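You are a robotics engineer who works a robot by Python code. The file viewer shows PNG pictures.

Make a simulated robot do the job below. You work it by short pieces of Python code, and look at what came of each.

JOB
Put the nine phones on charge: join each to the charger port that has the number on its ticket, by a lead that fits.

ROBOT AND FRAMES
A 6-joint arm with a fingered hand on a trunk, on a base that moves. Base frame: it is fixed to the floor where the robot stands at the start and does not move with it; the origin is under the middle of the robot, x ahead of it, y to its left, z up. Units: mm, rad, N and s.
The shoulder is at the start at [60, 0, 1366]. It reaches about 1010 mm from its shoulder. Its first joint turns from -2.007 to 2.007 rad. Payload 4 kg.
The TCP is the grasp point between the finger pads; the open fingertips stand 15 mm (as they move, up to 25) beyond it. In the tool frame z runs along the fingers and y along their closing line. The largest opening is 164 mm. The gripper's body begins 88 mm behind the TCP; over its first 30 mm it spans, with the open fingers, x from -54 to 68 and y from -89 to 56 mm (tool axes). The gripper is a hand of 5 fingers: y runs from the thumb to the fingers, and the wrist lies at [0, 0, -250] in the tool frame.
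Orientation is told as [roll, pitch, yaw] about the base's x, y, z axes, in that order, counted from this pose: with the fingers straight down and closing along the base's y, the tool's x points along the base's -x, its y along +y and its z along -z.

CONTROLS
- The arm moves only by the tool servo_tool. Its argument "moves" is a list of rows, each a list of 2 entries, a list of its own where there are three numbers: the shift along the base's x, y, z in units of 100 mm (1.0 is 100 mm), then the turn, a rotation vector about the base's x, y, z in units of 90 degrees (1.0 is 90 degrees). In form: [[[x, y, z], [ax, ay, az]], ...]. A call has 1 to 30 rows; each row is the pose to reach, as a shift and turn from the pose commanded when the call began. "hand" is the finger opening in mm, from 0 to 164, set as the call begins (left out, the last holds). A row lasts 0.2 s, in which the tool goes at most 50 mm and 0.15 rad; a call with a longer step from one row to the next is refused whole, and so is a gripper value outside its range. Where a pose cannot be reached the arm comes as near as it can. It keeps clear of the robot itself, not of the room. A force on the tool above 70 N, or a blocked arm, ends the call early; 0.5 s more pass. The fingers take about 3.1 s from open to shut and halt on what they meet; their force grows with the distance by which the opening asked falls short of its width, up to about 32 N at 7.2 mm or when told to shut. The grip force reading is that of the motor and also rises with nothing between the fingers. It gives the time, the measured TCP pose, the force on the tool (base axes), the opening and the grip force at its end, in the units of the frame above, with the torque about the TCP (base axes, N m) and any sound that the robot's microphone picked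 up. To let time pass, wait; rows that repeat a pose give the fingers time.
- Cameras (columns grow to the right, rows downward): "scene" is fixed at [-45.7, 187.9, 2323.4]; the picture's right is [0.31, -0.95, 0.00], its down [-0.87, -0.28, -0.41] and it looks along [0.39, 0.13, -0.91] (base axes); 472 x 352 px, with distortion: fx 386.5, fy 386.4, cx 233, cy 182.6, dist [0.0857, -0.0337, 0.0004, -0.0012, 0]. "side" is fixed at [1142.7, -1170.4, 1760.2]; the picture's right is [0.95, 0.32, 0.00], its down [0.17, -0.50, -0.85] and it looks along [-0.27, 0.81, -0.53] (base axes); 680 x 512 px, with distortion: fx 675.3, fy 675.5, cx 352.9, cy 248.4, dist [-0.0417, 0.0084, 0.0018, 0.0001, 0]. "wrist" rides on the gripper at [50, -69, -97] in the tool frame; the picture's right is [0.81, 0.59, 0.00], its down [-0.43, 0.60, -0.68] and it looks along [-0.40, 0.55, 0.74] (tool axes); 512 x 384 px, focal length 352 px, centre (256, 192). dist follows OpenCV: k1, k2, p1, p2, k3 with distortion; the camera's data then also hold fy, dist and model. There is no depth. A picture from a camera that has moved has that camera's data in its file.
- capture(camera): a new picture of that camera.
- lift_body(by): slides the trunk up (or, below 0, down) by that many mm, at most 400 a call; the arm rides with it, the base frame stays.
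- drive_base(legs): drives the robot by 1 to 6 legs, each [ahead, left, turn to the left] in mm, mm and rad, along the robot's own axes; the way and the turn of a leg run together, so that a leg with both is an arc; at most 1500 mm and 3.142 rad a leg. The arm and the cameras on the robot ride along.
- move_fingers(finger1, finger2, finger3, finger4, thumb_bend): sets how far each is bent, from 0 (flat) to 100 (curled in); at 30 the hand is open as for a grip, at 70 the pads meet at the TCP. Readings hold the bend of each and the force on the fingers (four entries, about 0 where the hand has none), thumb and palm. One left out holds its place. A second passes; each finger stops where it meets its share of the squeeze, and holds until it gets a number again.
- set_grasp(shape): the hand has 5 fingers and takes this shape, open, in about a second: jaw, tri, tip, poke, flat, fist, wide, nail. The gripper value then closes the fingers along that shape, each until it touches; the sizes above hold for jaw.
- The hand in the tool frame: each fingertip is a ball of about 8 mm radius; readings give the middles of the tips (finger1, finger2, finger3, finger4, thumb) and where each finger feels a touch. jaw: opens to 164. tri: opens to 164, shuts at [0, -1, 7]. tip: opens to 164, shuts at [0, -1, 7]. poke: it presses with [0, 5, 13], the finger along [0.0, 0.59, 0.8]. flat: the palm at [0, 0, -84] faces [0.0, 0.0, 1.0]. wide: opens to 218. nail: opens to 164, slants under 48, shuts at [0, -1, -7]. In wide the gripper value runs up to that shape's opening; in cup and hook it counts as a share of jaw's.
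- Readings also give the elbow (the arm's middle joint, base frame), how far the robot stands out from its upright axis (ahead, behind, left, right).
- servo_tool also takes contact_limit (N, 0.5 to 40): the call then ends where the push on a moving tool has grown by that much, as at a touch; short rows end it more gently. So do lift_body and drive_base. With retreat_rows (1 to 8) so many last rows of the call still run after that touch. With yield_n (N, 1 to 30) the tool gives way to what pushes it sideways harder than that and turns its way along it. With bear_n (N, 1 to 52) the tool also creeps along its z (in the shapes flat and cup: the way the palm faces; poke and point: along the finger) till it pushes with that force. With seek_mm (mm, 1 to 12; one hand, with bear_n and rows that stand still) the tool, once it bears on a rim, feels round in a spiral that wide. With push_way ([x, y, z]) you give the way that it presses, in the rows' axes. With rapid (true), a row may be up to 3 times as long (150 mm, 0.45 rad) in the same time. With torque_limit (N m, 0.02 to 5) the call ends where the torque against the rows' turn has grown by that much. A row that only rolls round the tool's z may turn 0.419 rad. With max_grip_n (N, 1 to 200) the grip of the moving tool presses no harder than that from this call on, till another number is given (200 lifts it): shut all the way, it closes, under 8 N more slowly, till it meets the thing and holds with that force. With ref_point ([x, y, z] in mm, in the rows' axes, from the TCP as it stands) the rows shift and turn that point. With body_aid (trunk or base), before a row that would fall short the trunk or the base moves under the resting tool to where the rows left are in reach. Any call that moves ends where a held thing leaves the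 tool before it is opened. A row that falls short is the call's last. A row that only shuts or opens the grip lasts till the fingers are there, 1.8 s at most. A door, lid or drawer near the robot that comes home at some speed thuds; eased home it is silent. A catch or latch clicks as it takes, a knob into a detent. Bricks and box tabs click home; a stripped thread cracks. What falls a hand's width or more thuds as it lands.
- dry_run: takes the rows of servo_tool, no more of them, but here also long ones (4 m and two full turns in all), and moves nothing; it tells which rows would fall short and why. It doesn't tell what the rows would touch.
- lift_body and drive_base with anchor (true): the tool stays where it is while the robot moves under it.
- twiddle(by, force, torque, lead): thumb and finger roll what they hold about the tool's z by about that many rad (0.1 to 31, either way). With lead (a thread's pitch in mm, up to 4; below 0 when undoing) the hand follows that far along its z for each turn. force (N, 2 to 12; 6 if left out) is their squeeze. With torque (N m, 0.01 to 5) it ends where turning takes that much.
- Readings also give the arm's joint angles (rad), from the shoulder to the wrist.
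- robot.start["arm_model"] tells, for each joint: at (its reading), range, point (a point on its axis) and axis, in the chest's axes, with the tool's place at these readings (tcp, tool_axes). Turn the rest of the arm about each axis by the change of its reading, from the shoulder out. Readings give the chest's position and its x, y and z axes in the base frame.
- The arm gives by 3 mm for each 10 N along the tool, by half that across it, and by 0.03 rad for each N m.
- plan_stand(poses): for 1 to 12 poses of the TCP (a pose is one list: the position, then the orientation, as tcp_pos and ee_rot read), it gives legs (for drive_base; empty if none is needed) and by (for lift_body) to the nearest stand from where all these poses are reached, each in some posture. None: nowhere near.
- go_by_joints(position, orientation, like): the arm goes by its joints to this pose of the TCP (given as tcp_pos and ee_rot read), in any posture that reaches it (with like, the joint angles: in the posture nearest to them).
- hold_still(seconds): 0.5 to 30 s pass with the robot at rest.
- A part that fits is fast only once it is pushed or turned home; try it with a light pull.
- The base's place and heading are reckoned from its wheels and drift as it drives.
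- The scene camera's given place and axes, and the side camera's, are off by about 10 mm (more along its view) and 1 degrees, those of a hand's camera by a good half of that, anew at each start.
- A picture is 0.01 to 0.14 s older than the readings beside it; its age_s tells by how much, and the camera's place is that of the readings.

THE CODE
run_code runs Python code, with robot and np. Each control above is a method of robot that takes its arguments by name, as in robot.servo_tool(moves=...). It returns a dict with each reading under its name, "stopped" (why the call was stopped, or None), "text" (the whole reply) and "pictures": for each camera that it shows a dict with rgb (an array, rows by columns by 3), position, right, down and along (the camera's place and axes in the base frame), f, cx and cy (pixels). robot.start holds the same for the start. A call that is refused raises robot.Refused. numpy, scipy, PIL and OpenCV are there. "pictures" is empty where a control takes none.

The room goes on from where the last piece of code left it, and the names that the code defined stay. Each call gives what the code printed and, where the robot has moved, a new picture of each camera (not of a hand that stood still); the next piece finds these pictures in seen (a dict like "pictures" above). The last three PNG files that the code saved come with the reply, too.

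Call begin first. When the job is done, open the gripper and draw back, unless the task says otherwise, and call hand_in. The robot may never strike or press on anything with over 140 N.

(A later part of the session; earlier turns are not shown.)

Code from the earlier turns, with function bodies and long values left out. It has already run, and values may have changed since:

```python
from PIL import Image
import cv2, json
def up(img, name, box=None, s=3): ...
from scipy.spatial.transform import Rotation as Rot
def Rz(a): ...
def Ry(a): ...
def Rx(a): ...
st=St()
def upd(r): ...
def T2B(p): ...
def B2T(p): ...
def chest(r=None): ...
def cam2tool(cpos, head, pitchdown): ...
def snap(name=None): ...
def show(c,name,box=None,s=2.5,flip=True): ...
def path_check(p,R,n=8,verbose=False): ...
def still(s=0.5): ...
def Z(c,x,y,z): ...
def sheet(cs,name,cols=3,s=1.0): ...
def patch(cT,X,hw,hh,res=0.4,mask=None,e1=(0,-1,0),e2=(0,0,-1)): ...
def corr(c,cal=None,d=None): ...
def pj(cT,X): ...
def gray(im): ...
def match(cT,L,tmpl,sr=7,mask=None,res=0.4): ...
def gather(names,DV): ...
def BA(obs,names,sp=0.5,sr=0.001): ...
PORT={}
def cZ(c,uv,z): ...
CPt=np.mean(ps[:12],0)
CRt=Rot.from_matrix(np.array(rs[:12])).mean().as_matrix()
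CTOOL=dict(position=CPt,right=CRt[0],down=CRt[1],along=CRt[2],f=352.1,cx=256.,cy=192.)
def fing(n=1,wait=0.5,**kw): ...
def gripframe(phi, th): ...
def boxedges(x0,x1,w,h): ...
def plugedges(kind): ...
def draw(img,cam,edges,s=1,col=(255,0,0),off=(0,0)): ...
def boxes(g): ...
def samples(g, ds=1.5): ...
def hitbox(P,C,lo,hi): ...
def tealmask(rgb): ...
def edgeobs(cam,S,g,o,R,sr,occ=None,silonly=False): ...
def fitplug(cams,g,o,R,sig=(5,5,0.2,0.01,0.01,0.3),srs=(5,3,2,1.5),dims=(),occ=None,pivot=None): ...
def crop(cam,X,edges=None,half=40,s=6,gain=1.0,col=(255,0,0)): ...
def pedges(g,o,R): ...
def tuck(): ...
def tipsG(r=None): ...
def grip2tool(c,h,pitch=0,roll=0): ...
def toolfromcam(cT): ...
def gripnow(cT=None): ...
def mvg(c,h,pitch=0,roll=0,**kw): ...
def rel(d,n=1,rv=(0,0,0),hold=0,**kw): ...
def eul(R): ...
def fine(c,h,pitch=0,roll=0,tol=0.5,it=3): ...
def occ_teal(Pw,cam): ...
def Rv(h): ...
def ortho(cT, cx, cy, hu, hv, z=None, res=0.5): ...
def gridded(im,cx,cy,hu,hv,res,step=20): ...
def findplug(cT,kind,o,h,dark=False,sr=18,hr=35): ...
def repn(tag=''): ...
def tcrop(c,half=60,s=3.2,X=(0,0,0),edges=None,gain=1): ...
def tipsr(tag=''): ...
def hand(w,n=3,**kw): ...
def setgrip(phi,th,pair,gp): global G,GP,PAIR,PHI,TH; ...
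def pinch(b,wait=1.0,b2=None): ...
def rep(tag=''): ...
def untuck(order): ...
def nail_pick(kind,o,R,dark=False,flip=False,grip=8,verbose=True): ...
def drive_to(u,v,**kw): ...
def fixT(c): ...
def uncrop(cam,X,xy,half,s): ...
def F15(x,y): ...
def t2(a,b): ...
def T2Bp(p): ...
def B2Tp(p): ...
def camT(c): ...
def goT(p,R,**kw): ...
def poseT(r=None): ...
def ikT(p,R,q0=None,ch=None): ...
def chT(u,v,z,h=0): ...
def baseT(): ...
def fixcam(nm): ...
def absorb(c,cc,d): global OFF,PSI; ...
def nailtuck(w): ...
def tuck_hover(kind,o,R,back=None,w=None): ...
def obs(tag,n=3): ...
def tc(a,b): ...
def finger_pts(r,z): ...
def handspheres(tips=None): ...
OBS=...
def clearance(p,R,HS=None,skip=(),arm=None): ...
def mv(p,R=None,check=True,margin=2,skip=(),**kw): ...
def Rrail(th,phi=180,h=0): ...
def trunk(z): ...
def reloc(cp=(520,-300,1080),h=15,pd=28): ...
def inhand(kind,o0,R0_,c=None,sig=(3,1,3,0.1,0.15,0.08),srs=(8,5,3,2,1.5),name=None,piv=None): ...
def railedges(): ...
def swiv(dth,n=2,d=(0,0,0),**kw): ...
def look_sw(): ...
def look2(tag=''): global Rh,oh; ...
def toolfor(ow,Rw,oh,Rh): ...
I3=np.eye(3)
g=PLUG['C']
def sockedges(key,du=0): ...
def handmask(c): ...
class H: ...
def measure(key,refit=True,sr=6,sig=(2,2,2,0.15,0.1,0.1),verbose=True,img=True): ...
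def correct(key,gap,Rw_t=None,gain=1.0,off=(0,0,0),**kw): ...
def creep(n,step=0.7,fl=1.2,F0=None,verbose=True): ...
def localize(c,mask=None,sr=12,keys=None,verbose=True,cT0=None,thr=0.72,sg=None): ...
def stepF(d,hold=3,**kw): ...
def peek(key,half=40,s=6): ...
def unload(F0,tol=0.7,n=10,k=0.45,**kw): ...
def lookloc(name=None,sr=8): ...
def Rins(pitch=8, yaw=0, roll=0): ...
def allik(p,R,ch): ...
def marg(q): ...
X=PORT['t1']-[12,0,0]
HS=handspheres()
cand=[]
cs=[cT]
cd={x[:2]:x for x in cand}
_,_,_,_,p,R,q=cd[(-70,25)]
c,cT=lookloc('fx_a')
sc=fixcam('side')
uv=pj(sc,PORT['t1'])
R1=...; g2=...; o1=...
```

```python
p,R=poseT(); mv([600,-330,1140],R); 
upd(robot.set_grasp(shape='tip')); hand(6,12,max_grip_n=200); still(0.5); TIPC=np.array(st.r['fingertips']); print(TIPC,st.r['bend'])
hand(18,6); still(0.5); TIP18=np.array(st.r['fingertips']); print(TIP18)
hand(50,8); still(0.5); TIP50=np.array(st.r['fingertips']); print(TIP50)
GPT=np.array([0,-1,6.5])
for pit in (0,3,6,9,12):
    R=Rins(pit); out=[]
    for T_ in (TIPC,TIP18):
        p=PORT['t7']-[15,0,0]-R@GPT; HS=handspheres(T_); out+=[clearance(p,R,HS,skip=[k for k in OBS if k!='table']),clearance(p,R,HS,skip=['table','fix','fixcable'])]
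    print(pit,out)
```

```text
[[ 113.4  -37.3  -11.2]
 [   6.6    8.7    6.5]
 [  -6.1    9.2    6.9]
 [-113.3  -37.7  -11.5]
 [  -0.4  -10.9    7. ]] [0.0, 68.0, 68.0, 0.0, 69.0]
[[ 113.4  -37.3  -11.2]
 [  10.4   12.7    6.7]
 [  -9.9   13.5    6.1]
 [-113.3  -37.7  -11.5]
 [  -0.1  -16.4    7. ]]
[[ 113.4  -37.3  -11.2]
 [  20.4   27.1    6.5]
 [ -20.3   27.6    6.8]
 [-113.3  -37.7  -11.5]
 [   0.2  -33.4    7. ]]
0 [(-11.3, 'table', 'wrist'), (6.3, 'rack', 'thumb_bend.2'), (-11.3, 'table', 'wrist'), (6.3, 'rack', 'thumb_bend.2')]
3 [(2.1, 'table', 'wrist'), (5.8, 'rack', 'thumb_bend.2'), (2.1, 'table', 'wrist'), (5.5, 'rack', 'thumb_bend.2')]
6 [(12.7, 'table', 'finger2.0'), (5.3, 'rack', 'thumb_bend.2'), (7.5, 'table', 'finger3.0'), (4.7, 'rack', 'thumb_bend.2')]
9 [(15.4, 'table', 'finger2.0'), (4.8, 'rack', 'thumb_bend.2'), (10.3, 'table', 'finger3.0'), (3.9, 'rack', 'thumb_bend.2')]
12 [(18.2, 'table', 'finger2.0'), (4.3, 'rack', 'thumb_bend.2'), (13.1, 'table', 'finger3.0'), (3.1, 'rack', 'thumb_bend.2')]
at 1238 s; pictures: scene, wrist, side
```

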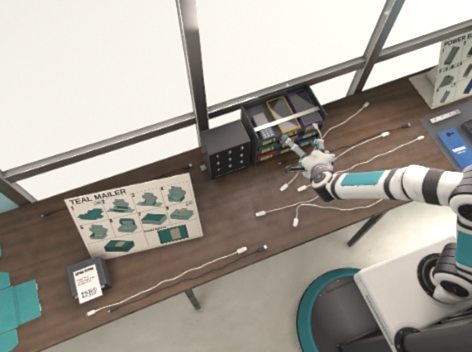

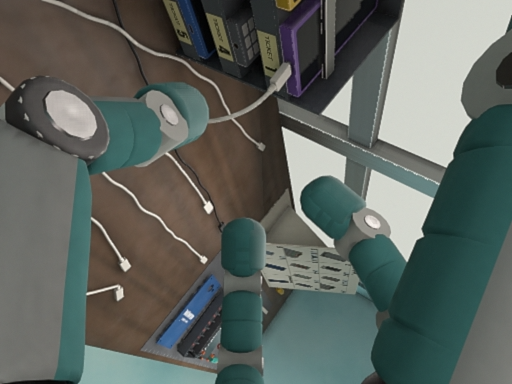

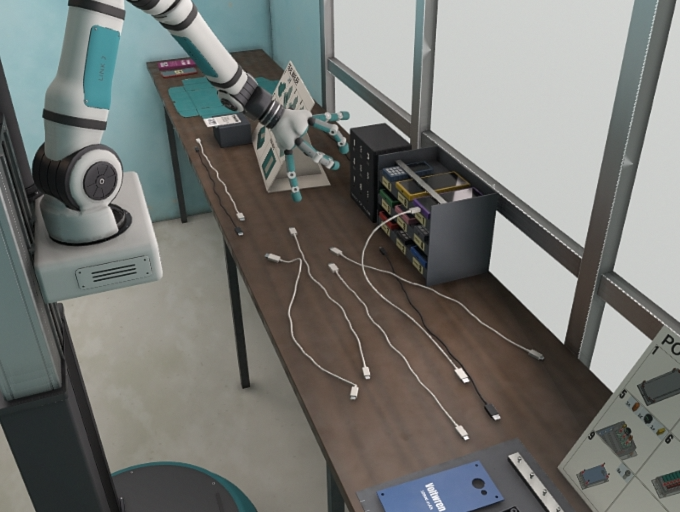

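```python
for bu,bv,cz in ((10,-640,1150),(10,-640,1100),(10,-660,1120),(10,-620,1120)):
    print(bu,bv,cz,[(key,[(x[[4,5,6]].round(2).tolist(),round(marg(x),2)) for x in allik(PORT[key]+d_,Rins(5),chT(bu,bv,cz)) if x[5]<0]) for key,d_ in (('t1',[-22,0,0]),('t1',[-70,0,40]),('t7',[-22,0,0]),('t5',[-22,0,0]),('t5',[-70,0,0]))])
rel([0,0,40],2); drive_to(10,-650); print(baseT(),st.r['stopped'],poseT()[0],st.r['joint angles'])
```

```text
10 -640 1150 [('t1', [([0.5, -1.06, 2.92], 0.08)]), ('t1', [([0.56, -1.07, 2.9], 0.11)]), ('t7', [([0.85, -1.1, 2.75], 0.25)]), ('t5', []), ('t5', [])]
10 -640 1100 [('t1', [([0.53, -0.98, 2.87], 0.14)]), ('t1', [([0.59, -0.97, 2.82], 0.18)]), ('t7', [([0.86, -1.07, 2.71], 0.29)]), ('t5', [([0.48, -1.17, 2.98], 0.02)]), ('t5', [])]
10 -660 1120 [('t1', [([0.57, -1.01, 2.86], 0.14)]), ('t1', [([0.63, -1.01, 2.83], 0.18)]), ('t7', [([0.9, -1.08, 2.69], 0.31)]), ('t5', [([0.51, -1.18, 2.98], 0.03)]), ('t5', [])]
10 -620 1120 [('t1', [([0.47, -1.02, 2.92], 0.09)]), ('t1', [([0.53, -1.01, 2.88], 0.12)]), ('t7', [([0.82, -1.1, 2.76], 0.24)]), ('t5', []), ('t5', [])]
[  12.98 -651.51    0.05] None [ 590.67 -492.04 1181.71] [-0.595, 0.19, 0.0, 2.201, 1.721, -0.717, -0.145]
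at 1240 s; pictures: scene, wrist, side
```

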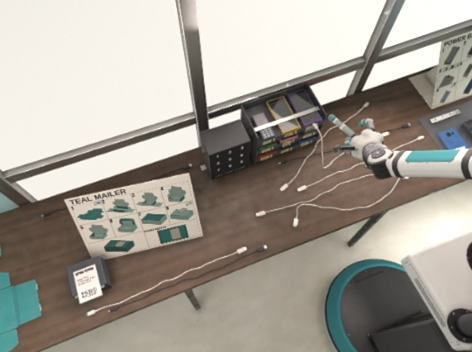

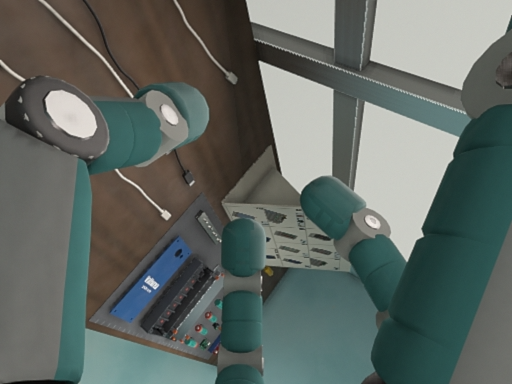

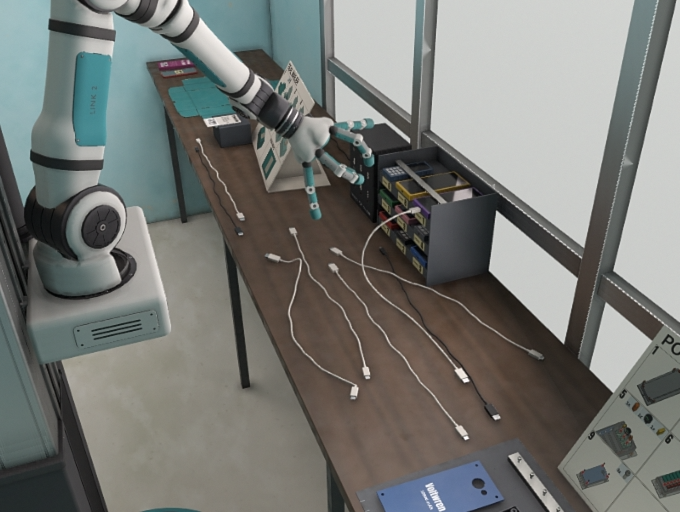

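```python
mv([660,-450,1170],Rins(25,0,-30)); print(st.r['joint angles'])
trunk(1110); print(st.r['joint angles'],st.r['chest position'])
mv([690,-440,1125],Rins(12)); still(0.7); print(st.r['joint angles'])
c=snap(); cc,d=localize(c,mask=handmask(c),sr=15); show(c,'a.png',s=2)
```

```text
[-0.497, 0.337, 0.0, 2.203, 0.803, -0.642, 2.152]
[-0.497, 0.038, 0.0, 2.098, 1.41, -0.452, 1.45] [422.5, -494.1, 1111.1]
[-0.506, 0.244, 0.0, 2.138, 0.782, -0.74, 2.628]
localize ['td6', 't8', 't3', 'td3', 'td9', 'pd6', 't2', 'td2', 'pd8', 'pd9'] rms 0.18 d [-0.25  3.87  3.5 ] [-0.07 -0.01 -0.16]
at 1249 s; pictures: scene, wrist, side, a.png
```

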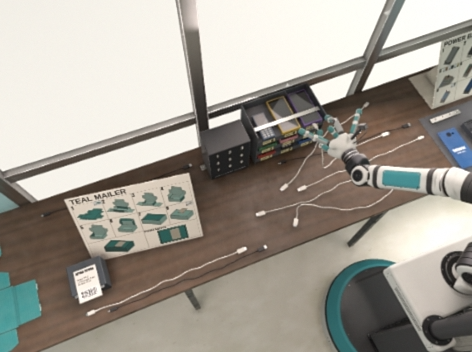

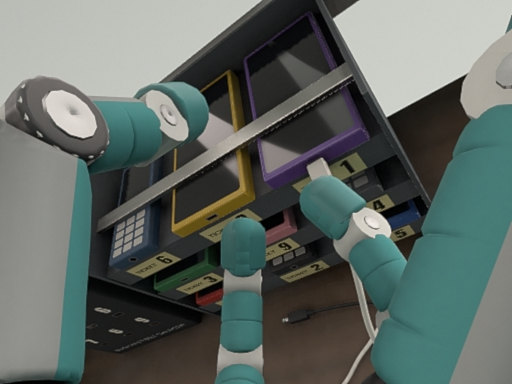

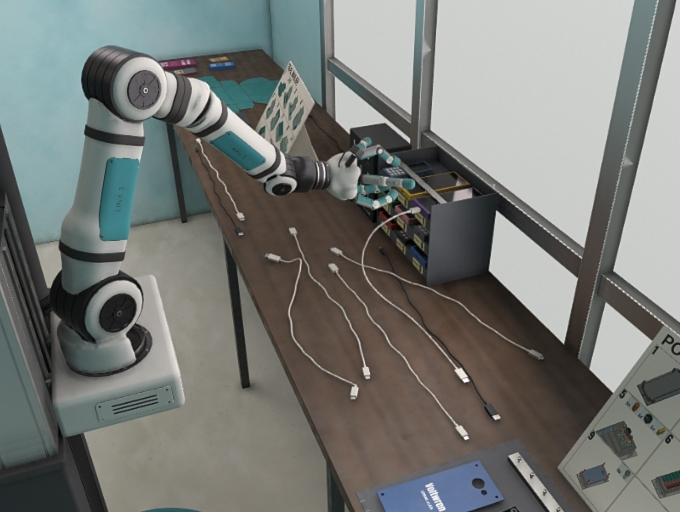

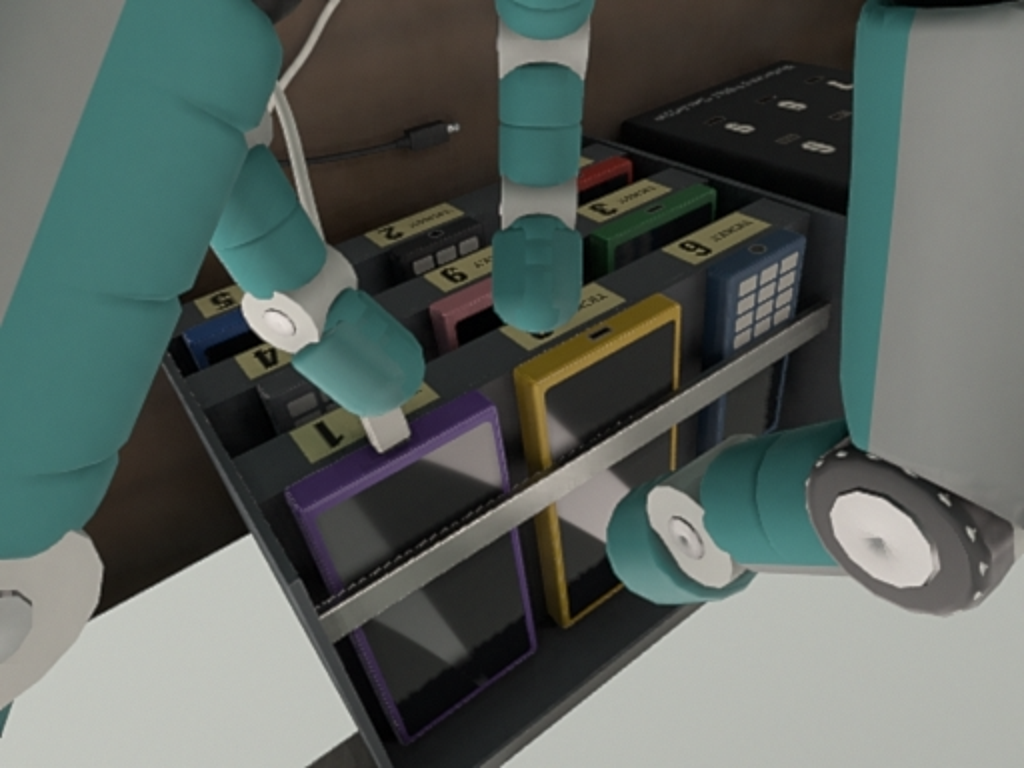

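```python
absorb(c,cc,d); H.d=np.r_[0,0,d[2]/2,0,0,0]
o1,R1,_,info=fitplug(cs[1:],g,PORT['t1']+[-2,-0.6,0.4],Rz(np.radians(4.5))@Ry(np.radians(3)),sig=(3,2,2,.1,.1,.1),srs=(3,2,1.5,1.2),occ=occ_teal); print(o1-PORT['t1'],eul(R1))
G=o1-15*R1[:,0]; Rg=Rins(7,4); pg=G-Rg@GPT-H.d[:3]
mv(pg+[-3,0,60],Rg,skip=('fix','fixcable')); still(0.5); print(st.r['joint angles'])
mv(pg+[-3,0,25],Rg,skip=('fix','fixcable'),contact_limit=3); still(0.5); repn()
c,cT=lookloc(); pt,Rt=toolfromcam(cT); print(pt-pg, eul(Rt@Rg.T))
ct=CTOOL|{'rgb':c['rgb']}; im=crop(cT,G,pedges(g,o1,R1),90,4,1.3)
for t_ in st.r['fingertips']:
    uv=pj(ct,t_); uv0=pj(cT,G); x0=int(np.clip(uv0[0]-90,0,512-180)); y0=int(np.clip(uv0[1]-90,0,384-180)); dd=(np.array(t_)-CPt)@CRt[2]
    if dd>20: cv2.circle(im,(int((uv[0]-x0+.5)*4),int((uv[1]-y0+.5)*4)),int(8*352/dd*4),(255,255,0),1)
Image.fromarray(im).save('ih.png')
```

```text
[-2.07 -0.52  0.53] [-0.07  2.92  4.44]
[-0.414, 0.426, 0.0, 2.042, 0.473, -0.824, 2.848]
 p [ 744.18 -443.35 1055.26] w 49.1 gf 0.1 ff [0.1, 0.0, 0.0, 0.0, 0.0, 0.1] F [-0.08 -0.01 -0.08] tips [20.4, 27.1, 6.5] [-20.3, 27.6, 6.8] [0.2, -33.4, 7.0] [] 
localize ['t8', 'td8', 'td3', 't9', 't7'] rms 0.24 d [-0.29 -0.63  1.  ] [-0.07 -0.03 -0.03]
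[-0.85 -0.75 24.74] [-0.14 -0.37  0.22]
at 1253 s; pictures: scene, wrist, side, ih.png
```

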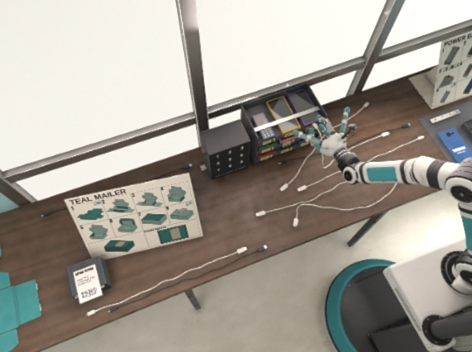

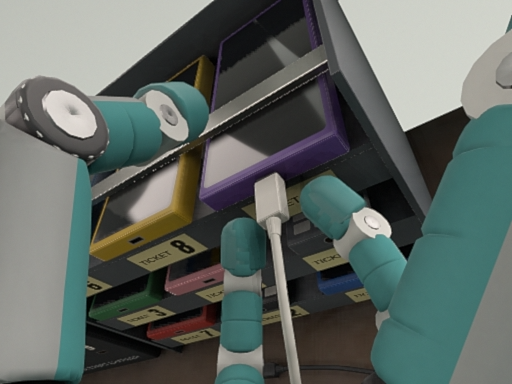

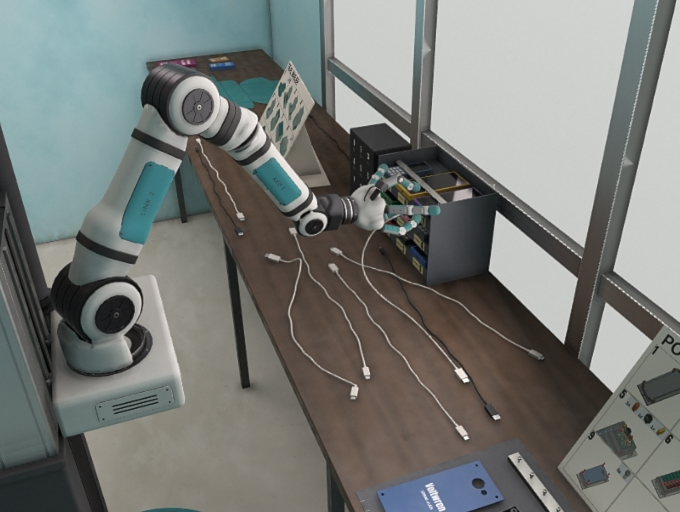

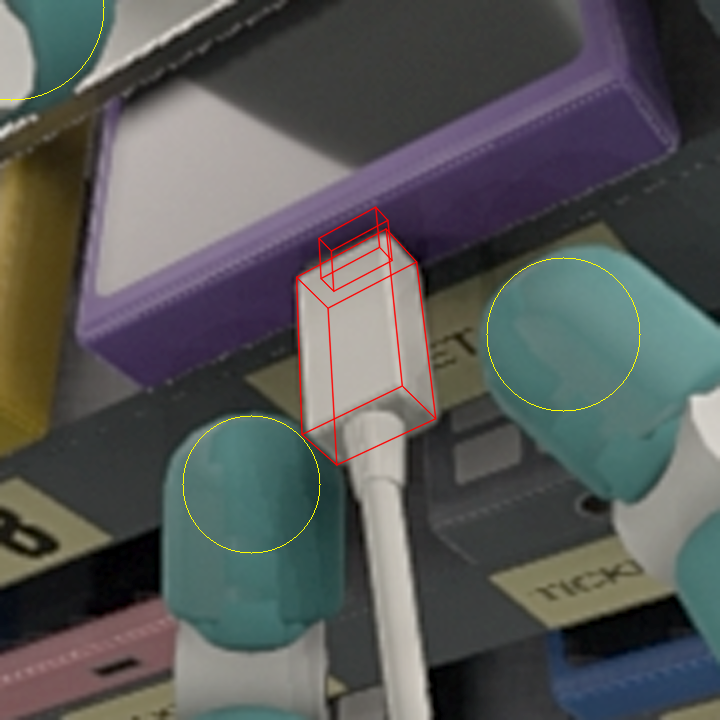

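```python
rel(pg+H.d[:3]*0-pt,4,hold=2,contact_limit=3); still(0.5); F0=B2T(st.r['mean force']); repn()
hand(18,6); ims=[]; H.o=np.array([0,-1,15.]); 
c,cT=lookloc(); pt,Rt=toolfromcam(cT); print(pt+Rt@GPT-G); ims.append(tcrop(c,60,4,X=(0,0,10),gain=1.3))
rel([0,0,0],1,hold=8,hand=0,max_grip_n=5); repn('shut'); unload(F0,n=4); repn()
c=snap(); ims.append(tcrop(c,60,4,X=(0,0,10),gain=1.3))
rel([0,0,0],1,hold=5,max_grip_n=15); unload(F0,n=4); repn()
c,cT=lookloc(); pt,Rt=toolfromcam(cT); print(pt+Rt@GPT-G); ims.append(tcrop(c,60,4,X=(0,0,10),gain=1.3))
H.o=Rt.T@(o1-pt); H.R=Rt.T@R1; print(H.o,eul(H.R@Rins(0)))
o2,R2,info,im=inhand('C',H.o,H.R,c,sig=(1,1,1,.05,.05,.05),srs=(4,3,2,1.5)); print(o2,eul(H.R.T@R2),info['n'],info['rms']); ims.append(cv2.resize(im,(480,480)))
Image.fromarray(np.hstack(ims)).save('ih.png')
```

```text
p [ 743.52 -440.22 1031.66] w 49.1 gf 0.0 ff [0.0, 0.1, 0.0, 0.0, 0.1, 0.0] F [-0.36  0.05  0.02] tips [20.4, 27.1, 6.5] [-20.3, 27.6, 6.8] [0.2, -33.4, 7.0] [] 
localize ['td3', 't9', 't7', 'td7', 'td2'] rms 0.22 d [ 1.18 -0.59  0.12] [-0.07 -0.03 -0.03]
[-0.61  0.2  -2.64]
shut p [ 743.87 -440.11 1032.06] w 5.3 gf 4.9 ff [0.1, 3.4, 3.3, 0.1, 6.0, 0.0] F [0.55 0.1  1.26] tips [7.0, 9.0, 6.7] [-7.4, 9.1, 6.8] [-0.8, -10.7, 7.1] [[3.9, 5.2, 5.8], [-3.0, 4.9, 5.6], [-0.2, -4.6, 8.7]] 
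    [0.41 0.01 0.31] [ 743.87 -440.11 1032.06] [ 1.68 -0.11  1.95] [0.1, 3.4, 3.2, 0.0, 6.0, 0.0]  
    [ 0.76 -0.03  0.49] [ 744.93 -440.08 1031.66] [-0.48 -0.15  0.39] [0.1, 3.9, 3.9, 0.0, 5.7, 0.0]  
 p [ 744.93 -440.08 1031.66] w 5.2 gf 5.1 ff [0.1, 3.9, 3.9, 0.0, 5.7, 0.0] F [-0.84 -0.1   0.41] tips [7.0, 9.0, 6.7] [-5.4, 9.6, 7.4] [-1.0, -9.5, 7.1] [[5.4, 4.5, 5.8], [-4.2, 4.5, 5.6], [-0.4, -5.1, 8.4]] 
    [-0.02  0.01  0.23] [ 745.29 -440.12 1031.86] [-0.05 -0.2   1.  ] [0.0, 10.0, 9.6, 0.0, 14.3, 0.0]  
    [-0.02 -0.05  0.25] [ 745.36 -440.18 1031.76] [ 0.39 -0.47  0.98] [0.0, 9.7, 10.0, 0.0, 14.2, 0.1]  
    [ 0.18 -0.12  0.24] [ 743.96 -441.1  1033.26] [-0.12  0.32 -0.19] [0.0, 10.2, 10.6, 0.1, 13.5, 0.1]  
 p [ 743.96 -441.1  1033.26] w 5.8 gf 15.3 ff [0.0, 10.2, 10.6, 0.1, 13.5, 0.1] F [-0.48  0.37 -0.17] tips [7.1, 7.6, 6.8] [-5.0, 9.5, 6.2] [0.1, -9.4, 6.0] [[5.6, 4.8, 5.7], [-3.2, 5.0, 5.3], [0.4, -4.8, 7.1]] 
localize ['t9', 't7', 'td7', 'td2'] rms 0.18 d [ 1.28 -0.01 -0.31] [-0.05 -0.06 -0.04]
[ 0.59 -0.22 -0.29]
[-0.3  -2.2  20.86] [ 3.74 -0.17  0.06]
[-0.14 -1.11 20.86] [-3.45 -0.51  1.53] 36 0.63
at 1266 s; pictures: scene, wrist, side, ih.png
```

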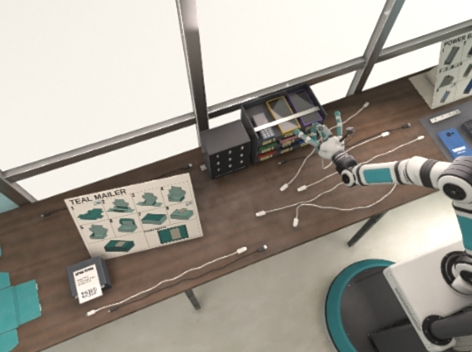

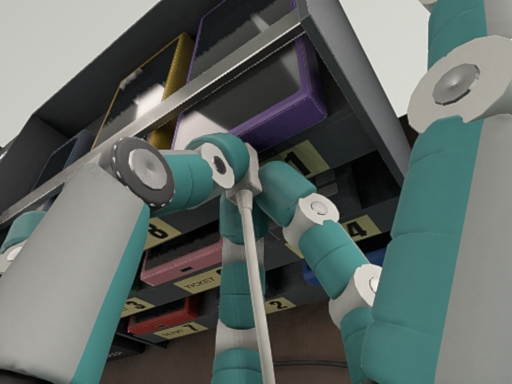

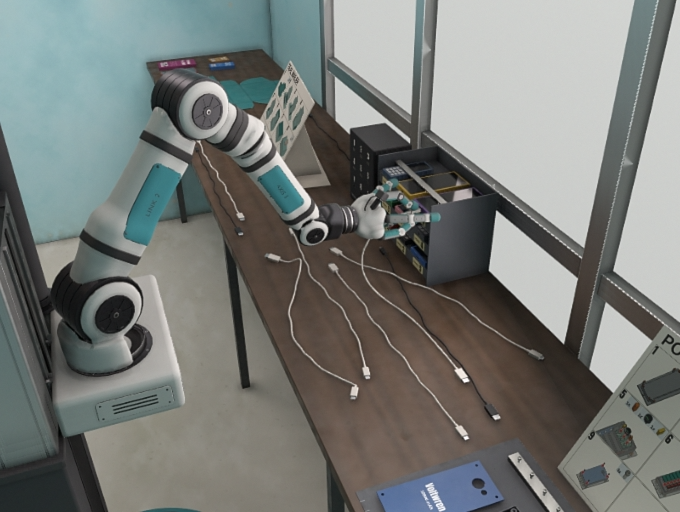

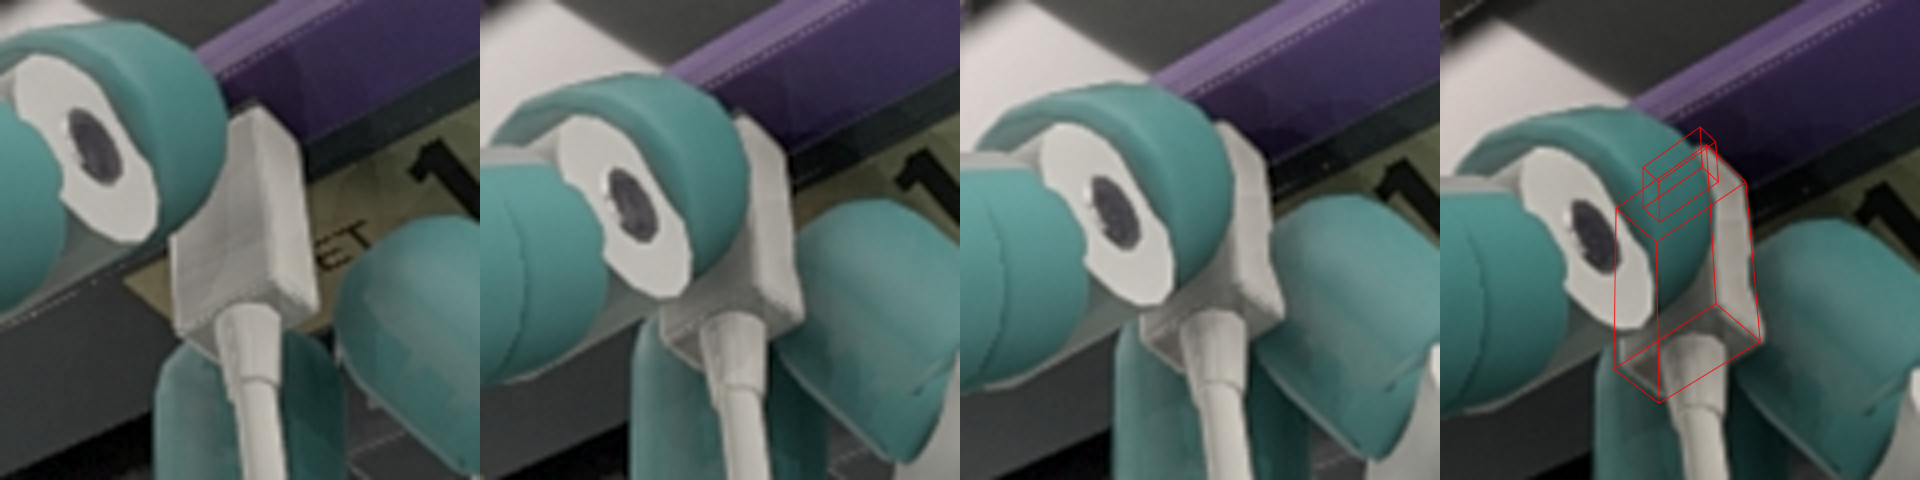

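```python
ims=[]
rp=T2B(PORT['t1']+[2,0,0]-pt); rv=Rot.from_matrix(R1.T).as_rotvec()
rel([0,0,0],3,rv=rv,hold=3,ref_point=[float(x) for x in rp],max_grip_n=22); print(B2T(st.r['mean force'])-F0,st.r['ft_torque']); unload(F0,n=4); print(st.r['joint angles'])
def pk(): 
    c=snap(); ims.append(tcrop(c,40,6,X=(0,0,15),gain=1.3)); return c
pk(); F=B2T(st.r['mean force'])-F0
for i in range(12):
    F=stepF([1.0,np.clip(0.2*F[1],-.5,.5),np.clip(0.2*F[2],-.6,.6)])
    if i%3==2: pk()
    if 'click' in st.r['text'] or 'sound' in st.r['text']: print(st.r['text'])
    if F[0]<-18: break
pk(); Image.fromarray(np.hstack(ims[:1]+ims[-3:])).save('ih.png')
```

```text
[1.01 0.71 1.62] [0.03, -0.05, 0.02]
    [0.46 0.18 0.4 ] [ 744.99 -439.22 1032.36] [-0.96  0.22  1.85] [0.0, 14.3, 14.7, 0.0, 22.0, 0.0]  
    [-0.43  0.05  0.46] [ 744.66 -438.05 1031.26] [-1.47 -0.02 -0.12] [0.0, 15.2, 15.5, 0.0, 21.4, 0.1]  
    [-0.66 -0.01 -0.03] [ 744.41 -438.36 1031.26] [1.17 0.38 0.49] [0.0, 14.1, 15.0, 0.1, 21.2, 0.0]  
    [0.53 0.1  0.12] [ 744.48 -438.42 1031.26] [1.76 0.29 1.21] [0.0, 14.3, 15.0, 0.1, 21.8, 0.0]  
[-0.452, 0.607, 0.0, 2.002, 0.534, -1.033, 2.885]
    [1.   0.06 0.24] [ 744.67 -438.19 1031.76] [-0.82  0.23 -0.42] [0.0, 15.4, 16.0, 0.0, 21.3, 0.1]  
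    [ 1.    0.05 -0.08] [ 744.89 -438.24 1031.66] [-3.49  0.04 -0.43] [0.0, 15.8, 16.3, 0.0, 22.6, 0.1]  
    [ 1.    0.01 -0.09] [ 745.03 -438.22 1031.66] [-3.92  0.22 -0.2 ] [0.0, 15.8, 16.4, 0.1, 23.0, 0.1]  
    [ 1.    0.04 -0.04] [ 745.14 -439.35 1033.36] [-6.48 -0.25 -0.01] [0.1, 16.7, 16.8, 0.1, 23.4, 0.0]  
    [ 1.   -0.05 -0.  ] [ 745.49 -439.25 1033.36] [-8.3  -0.29 -0.15] [0.0, 16.5, 16.6, 0.1, 23.0, 0.0]  
    [ 1.   -0.06 -0.03] [ 746.7  -439.34 1033.56] [-8.55  0.15  0.31] [0.1, 16.3, 16.7, 0.1, 23.3, 0.0]  
    [1.   0.03 0.06] [ 747.05 -439.24 1033.56] [-8.59 -0.6   0.11] [0.0, 16.3, 16.6, 0.0, 23.3, 0.0]  
    [ 1.   -0.12  0.02] [ 748.04 -438.5  1032.86] [-9.78  0.06 -0.16] [0.0, 16.6, 16.9, 0.0, 23.8, 0.1]  
    [ 1.    0.01 -0.03] [ 748.18 -438.49 1032.86] [-11.11   0.18  -0.16] [0.0, 17.0, 17.3, 0.0, 24.4, 0.1]  
    [ 1.    0.04 -0.03] [ 748.4  -438.54 1033.16] [-12.81   0.52  -1.42] [0.1, 17.9, 18.2, 0.0, 24.5, 0.0]  
    [ 1.    0.1  -0.28] [ 748.61 -438.45 1033.06] [-13.81  -0.04  -0.53] [0.0, 18.2, 17.3, 0.1, 24.6, 0.0]  
    [ 1.   -0.01 -0.11] [ 749.42 -438.72 1034.16] [-14.99  -0.35  -0.22] [0.0, 18.6, 17.3, 0.0, 25.5, 0.1]
at 1289 s; pictures: scene, wrist, side, ih.png
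```

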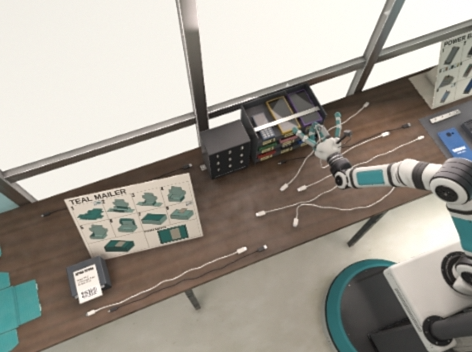

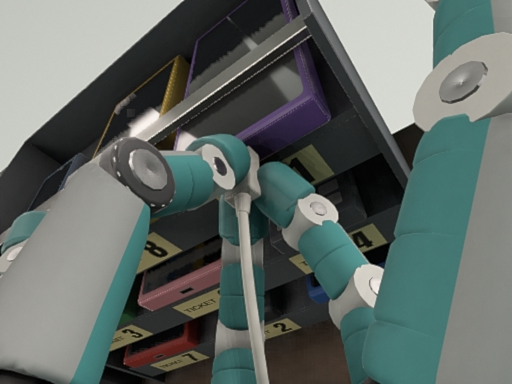

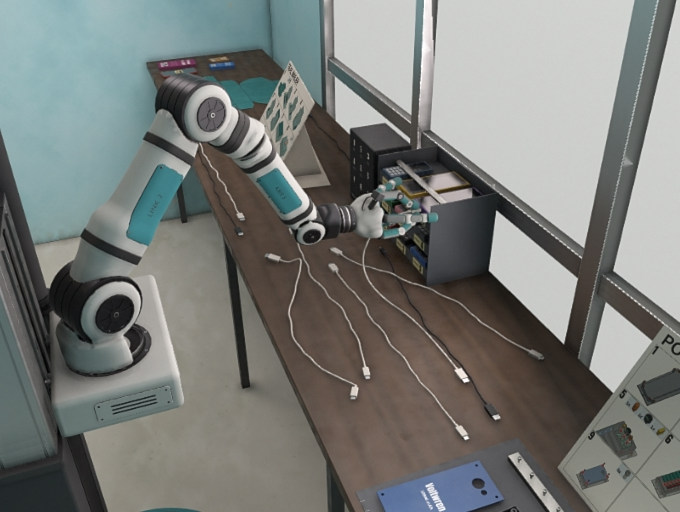

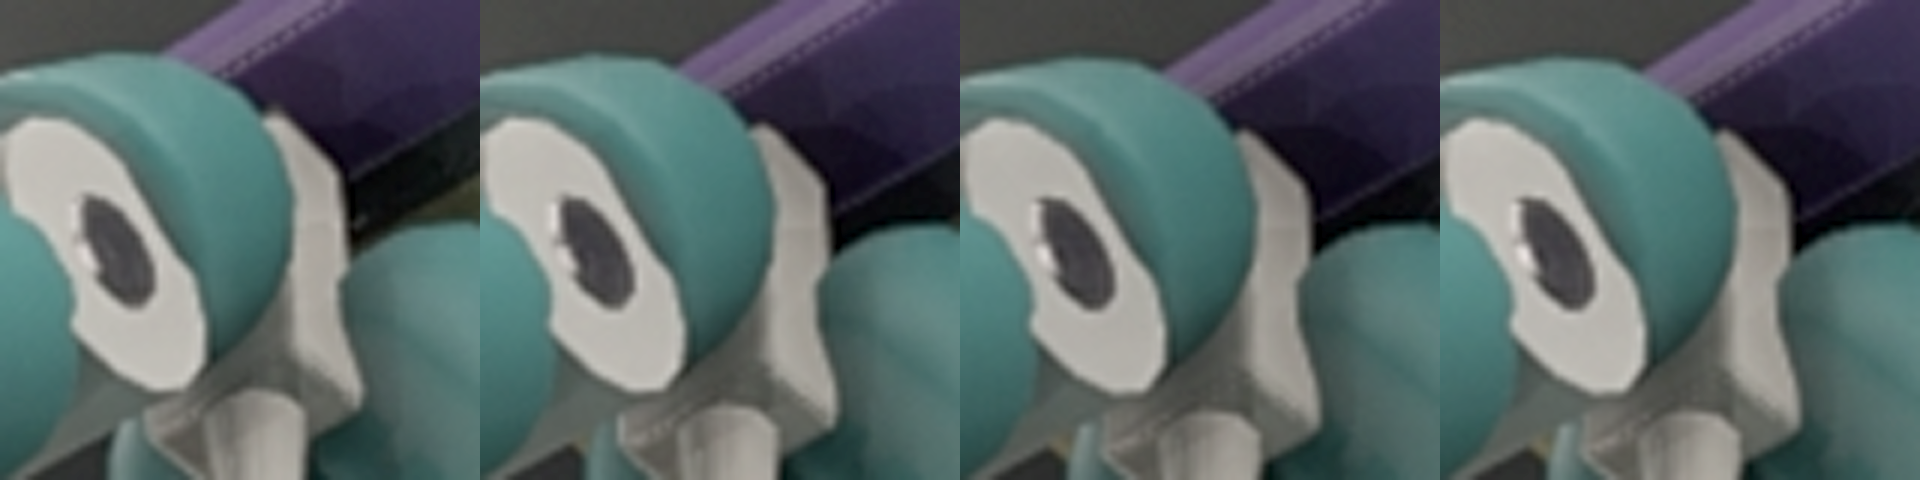

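```python
unload(F0,n=6,tol=1.0); c,cT=lookloc(); pt,Rt=toolfromcam(cT)
o2,R2,_,info=fitplug([cT],g,PORT['t1']-[0.3,0,0],I3,sig=(2,.5,.5,.03,.05,.05),srs=(4,3,2,1.5),occ=occ_teal); print('plug',o2-PORT['t1'],eul(R2),info['n'],info['rms'])
H.o=Rt.T@(o2-pt); H.R=Rt.T@R2; print(H.o,eul(H.R@Rins(0))); c_in=c
ims=[crop(cT,o2-[10,0,0],pedges(g,o2,R2),40,6,1.3)]
F=B2T(st.r['mean force'])-F0
for i in range(14):
    F=stepF([-1.5,np.clip(0.2*F[1],-.5,.5),np.clip(0.2*F[2],-.6,.6)])
    if i>3 and F[0]<0.8: break
rel([-10,0,0],2,hold=3); c,cT=lookloc(); repn()
o2,R2,info,im=inhand('C',H.o,H.R,c,sig=(1,1,2,.05,.05,.05),srs=(4,3,2,1.5)); print(o2,eul(H.R.T@R2),info['n'],info['rms'])
ims+= [tcrop(c_in,40,6,X=(0,0,15),gain=1.3),tcrop(c,40,6,X=(0,0,15),gain=1.3),tcrop(c,40,6,X=(0,0,15),gain=1.3,edges=pedges(g,o2,R2))]
Image.fromarray(np.hstack(ims)).save('ih.png')
```

```text
[-3.   -0.09 -0.05] [ 749.13 -438.75 1034.16] [-11.8    0.44  -0.18] [0.0, 17.8, 16.0, 0.0, 24.0, 0.0]  
    [-3.    0.11 -0.04] [ 747.18 -439.86 1033.76] [-5.68  0.28 -0.21] [0.0, 16.7, 15.2, 0.0, 22.4, 0.0]  
    [-2.55  0.07 -0.05] [ 746.71 -440.12 1033.76] [-0.17  0.57  0.41] [0.1, 15.2, 14.3, 0.0, 21.2, 0.0]  
localize ['td3', 't9', 't7', 'td7', 'td2'] rms 0.24 d [0.49 0.22 1.22] [-0.04 -0.06 -0.04]
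plug [-0.15 -0.08 -0.46] [-4.62  0.51 -0.29] 40 0.65
[ 0.45 -0.98 19.41] [ 3.45  0.22 -4.77]
    [-1.5   0.11  0.08] [ 747.5  -438.06 1033.46] [3.3  1.06 0.32] [0.0, 14.9, 14.1, 0.0, 21.2, 0.0]  
    [-1.5   0.21  0.06] [ 746.95 -438.25 1033.56] [6.85 0.83 0.2 ] [0.1, 14.3, 13.6, 0.0, 20.2, 0.0]  
    [-1.5   0.17  0.04] [ 746.7  -438.56 1032.86] [9.1  0.43 0.26] [0.0, 13.8, 13.4, 0.1, 19.4, 0.0]  
    [-1.5   0.09  0.05] [ 744.17 -438.81 1033.56] [ 9.38 -0.15  0.03] [0.0, 13.9, 13.4, 0.0, 19.5, 0.1]  
    [-1.5  -0.03  0.01] [ 737.94 -438.34 1032.56] [ 0.94  0.08 -0.04] [0.0, 15.2, 14.5, 0.0, 21.2, 0.0]  
    [-1.5   0.02 -0.01] [ 738.99 -438.95 1032.46] [ 0.11 -0.   -0.07] [0.0, 16.0, 14.5, 0.0, 21.8, 0.0]  
localize ['td1', 't9', 'td4', 't7', 'td7'] rms 0.25 d [1.27 0.41 1.63] [-0.14 -0.01  0.02]
 p [ 726.26 -438.05 1032.46] w 5.3 gf 21.7 ff [0.1, 16.0, 14.4, 0.1, 21.7, 0.0] F [ 0.07 -0.29 -0.01] tips [6.4, 7.8, 5.3] [-6.2, 9.4, 6.1] [-0.7, -8.9, 5.8] [[5.9, 3.9, 6.0], [-3.9, 5.0, 5.6], [0.0, -4.0, 5.6]] 
[ 0.31 -0.62 19.53] [-3.28  0.62  0.64] 41 0.64
at 1302 s; pictures: scene, wrist, side, ih.png
```

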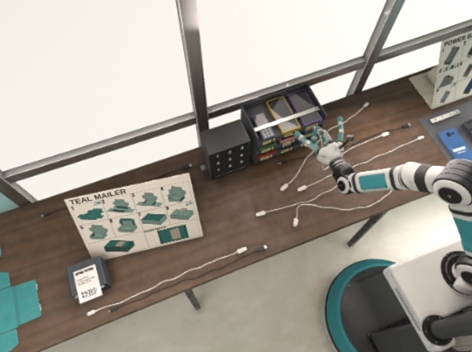

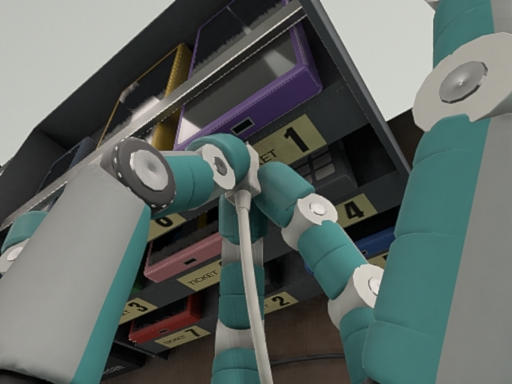

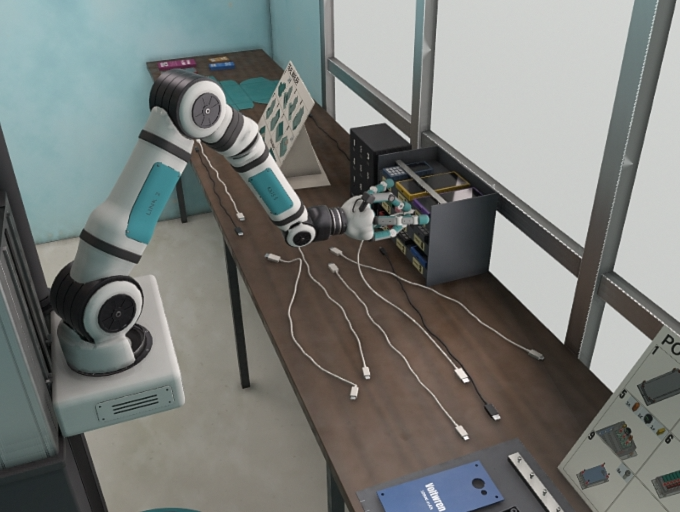

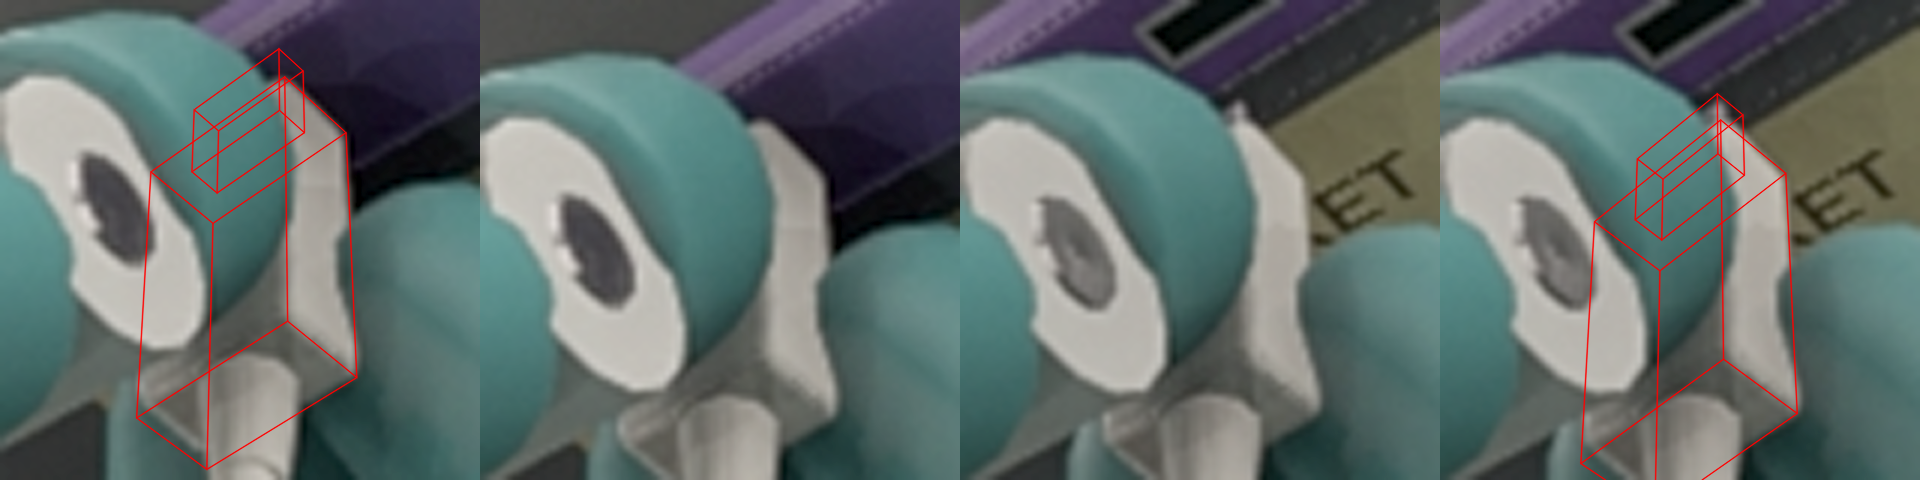

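```python
def socktmpl(key,res=0.2):
    if key[0]=='p': hw,hh=9,5.4
    else: hw,hh=7,4.2
    a,b_=np.meshgrid(np.arange(-hw,hw+1e-6,res),np.arange(-hh,hh+1e-6,res))
    if key in('t6','t4','t2'): r=np.hypot(a,b_); t=np.where(r<2.2,0,np.where(r<3.0,1,0.45))
    elif key[0]=='p': t=np.where((abs(a)<6.2)&(abs(b_)<2.5),0,np.where((abs(a)<7)&(abs(b_)<3.3),1,0.3))
    else: t=np.where((abs(a)<4.5)&(abs(b_)<1.5),0,np.where((abs(a)<5.3)&(abs(b_)<2.3),1,0.45))
    return cv2.GaussianBlur(t.astype(np.float32),(0,0),1.5),hw,hh
def sockfind(cT,key,sr=3,res=0.2):
    t,hw,hh=socktmpl(key,res); im,bad=patch(cT,PORT[key],hw+sr,hh+sr,res,handmask(cT)); gi=np.sqrt(im.astype(np.float32)).mean(2)
    rr=cv2.matchTemplate(gi,t,cv2.TM_CCOEFF_NORMED); _,mx,_,(x,y)=cv2.minMaxLoc(rr)
    return np.array([0,-(x*res-sr),-(y*res-sr)]),round(mx,2),round(float(bad[y:y+t.shape[0],x:x+t.shape[1]].mean()),2),im
e,mx,bd,im1=sockfind(cT,'t1'); print('t1',e,mx,bd)
c_,cT_=c_in,localize(c_in,mask=handmask(c_in),sr=8)[0]; pt,Rt=toolfromcam(cT_); H.o=Rt.T@(PORT['t1']-pt); H.R=Rt.T.copy(); print(H.o,eul(H.R@Rins(0)))
del OBS['fix'],OBS['fixcable']
Rw=Ry(np.radians(2)); p,R=toolfor(PORT['t7']-[25,0,0],Rw,H.o,H.R)
p0,R0c=poseT(); mv([p[0]-25,-330,1000],R); mv(p+[-15,0,35],R); mv(p+[0,0,6],R,contact_limit=3); still(0.5); print(st.r['joint angles'],st.r['stopped'])
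H.d=None; measure('t7',refit=False); e,mx,bd,im2=sockfind(H.cT,'t7'); print(e,mx,bd)
Image.fromarray(np.vstack([H.im,cv2.resize(np.hstack([im1,im2]),(1400,500))])).save('ih.png')
```

```text
t1 [ 0.  -0.2  0.2] 0.85 0.12
localize ['td3', 't9', 't7', 'td7', 'td2'] rms 0.24 d [0.49 0.22 1.22] [-0.04 -0.06 -0.04]
[ 0.36 -1.45 19.52] [ 3.98 -0.35 -0.18]
[-0.77, 1.014, 0.0, 1.581, 0.897, -1.091, 2.728] None
localize ['td3', 'td7'] rms 0.11 d [ 1.11 -0.17  0.21] [-0.03 -0.02 -0.  ]
  tip-socket [-17.27  -2.37   8.36] eul [0.17 2.18 0.06]
[ 0.  -0.4 -0. ] 0.75 0.26
at 1306 s; pictures: scene, wrist, side, ih.png
```

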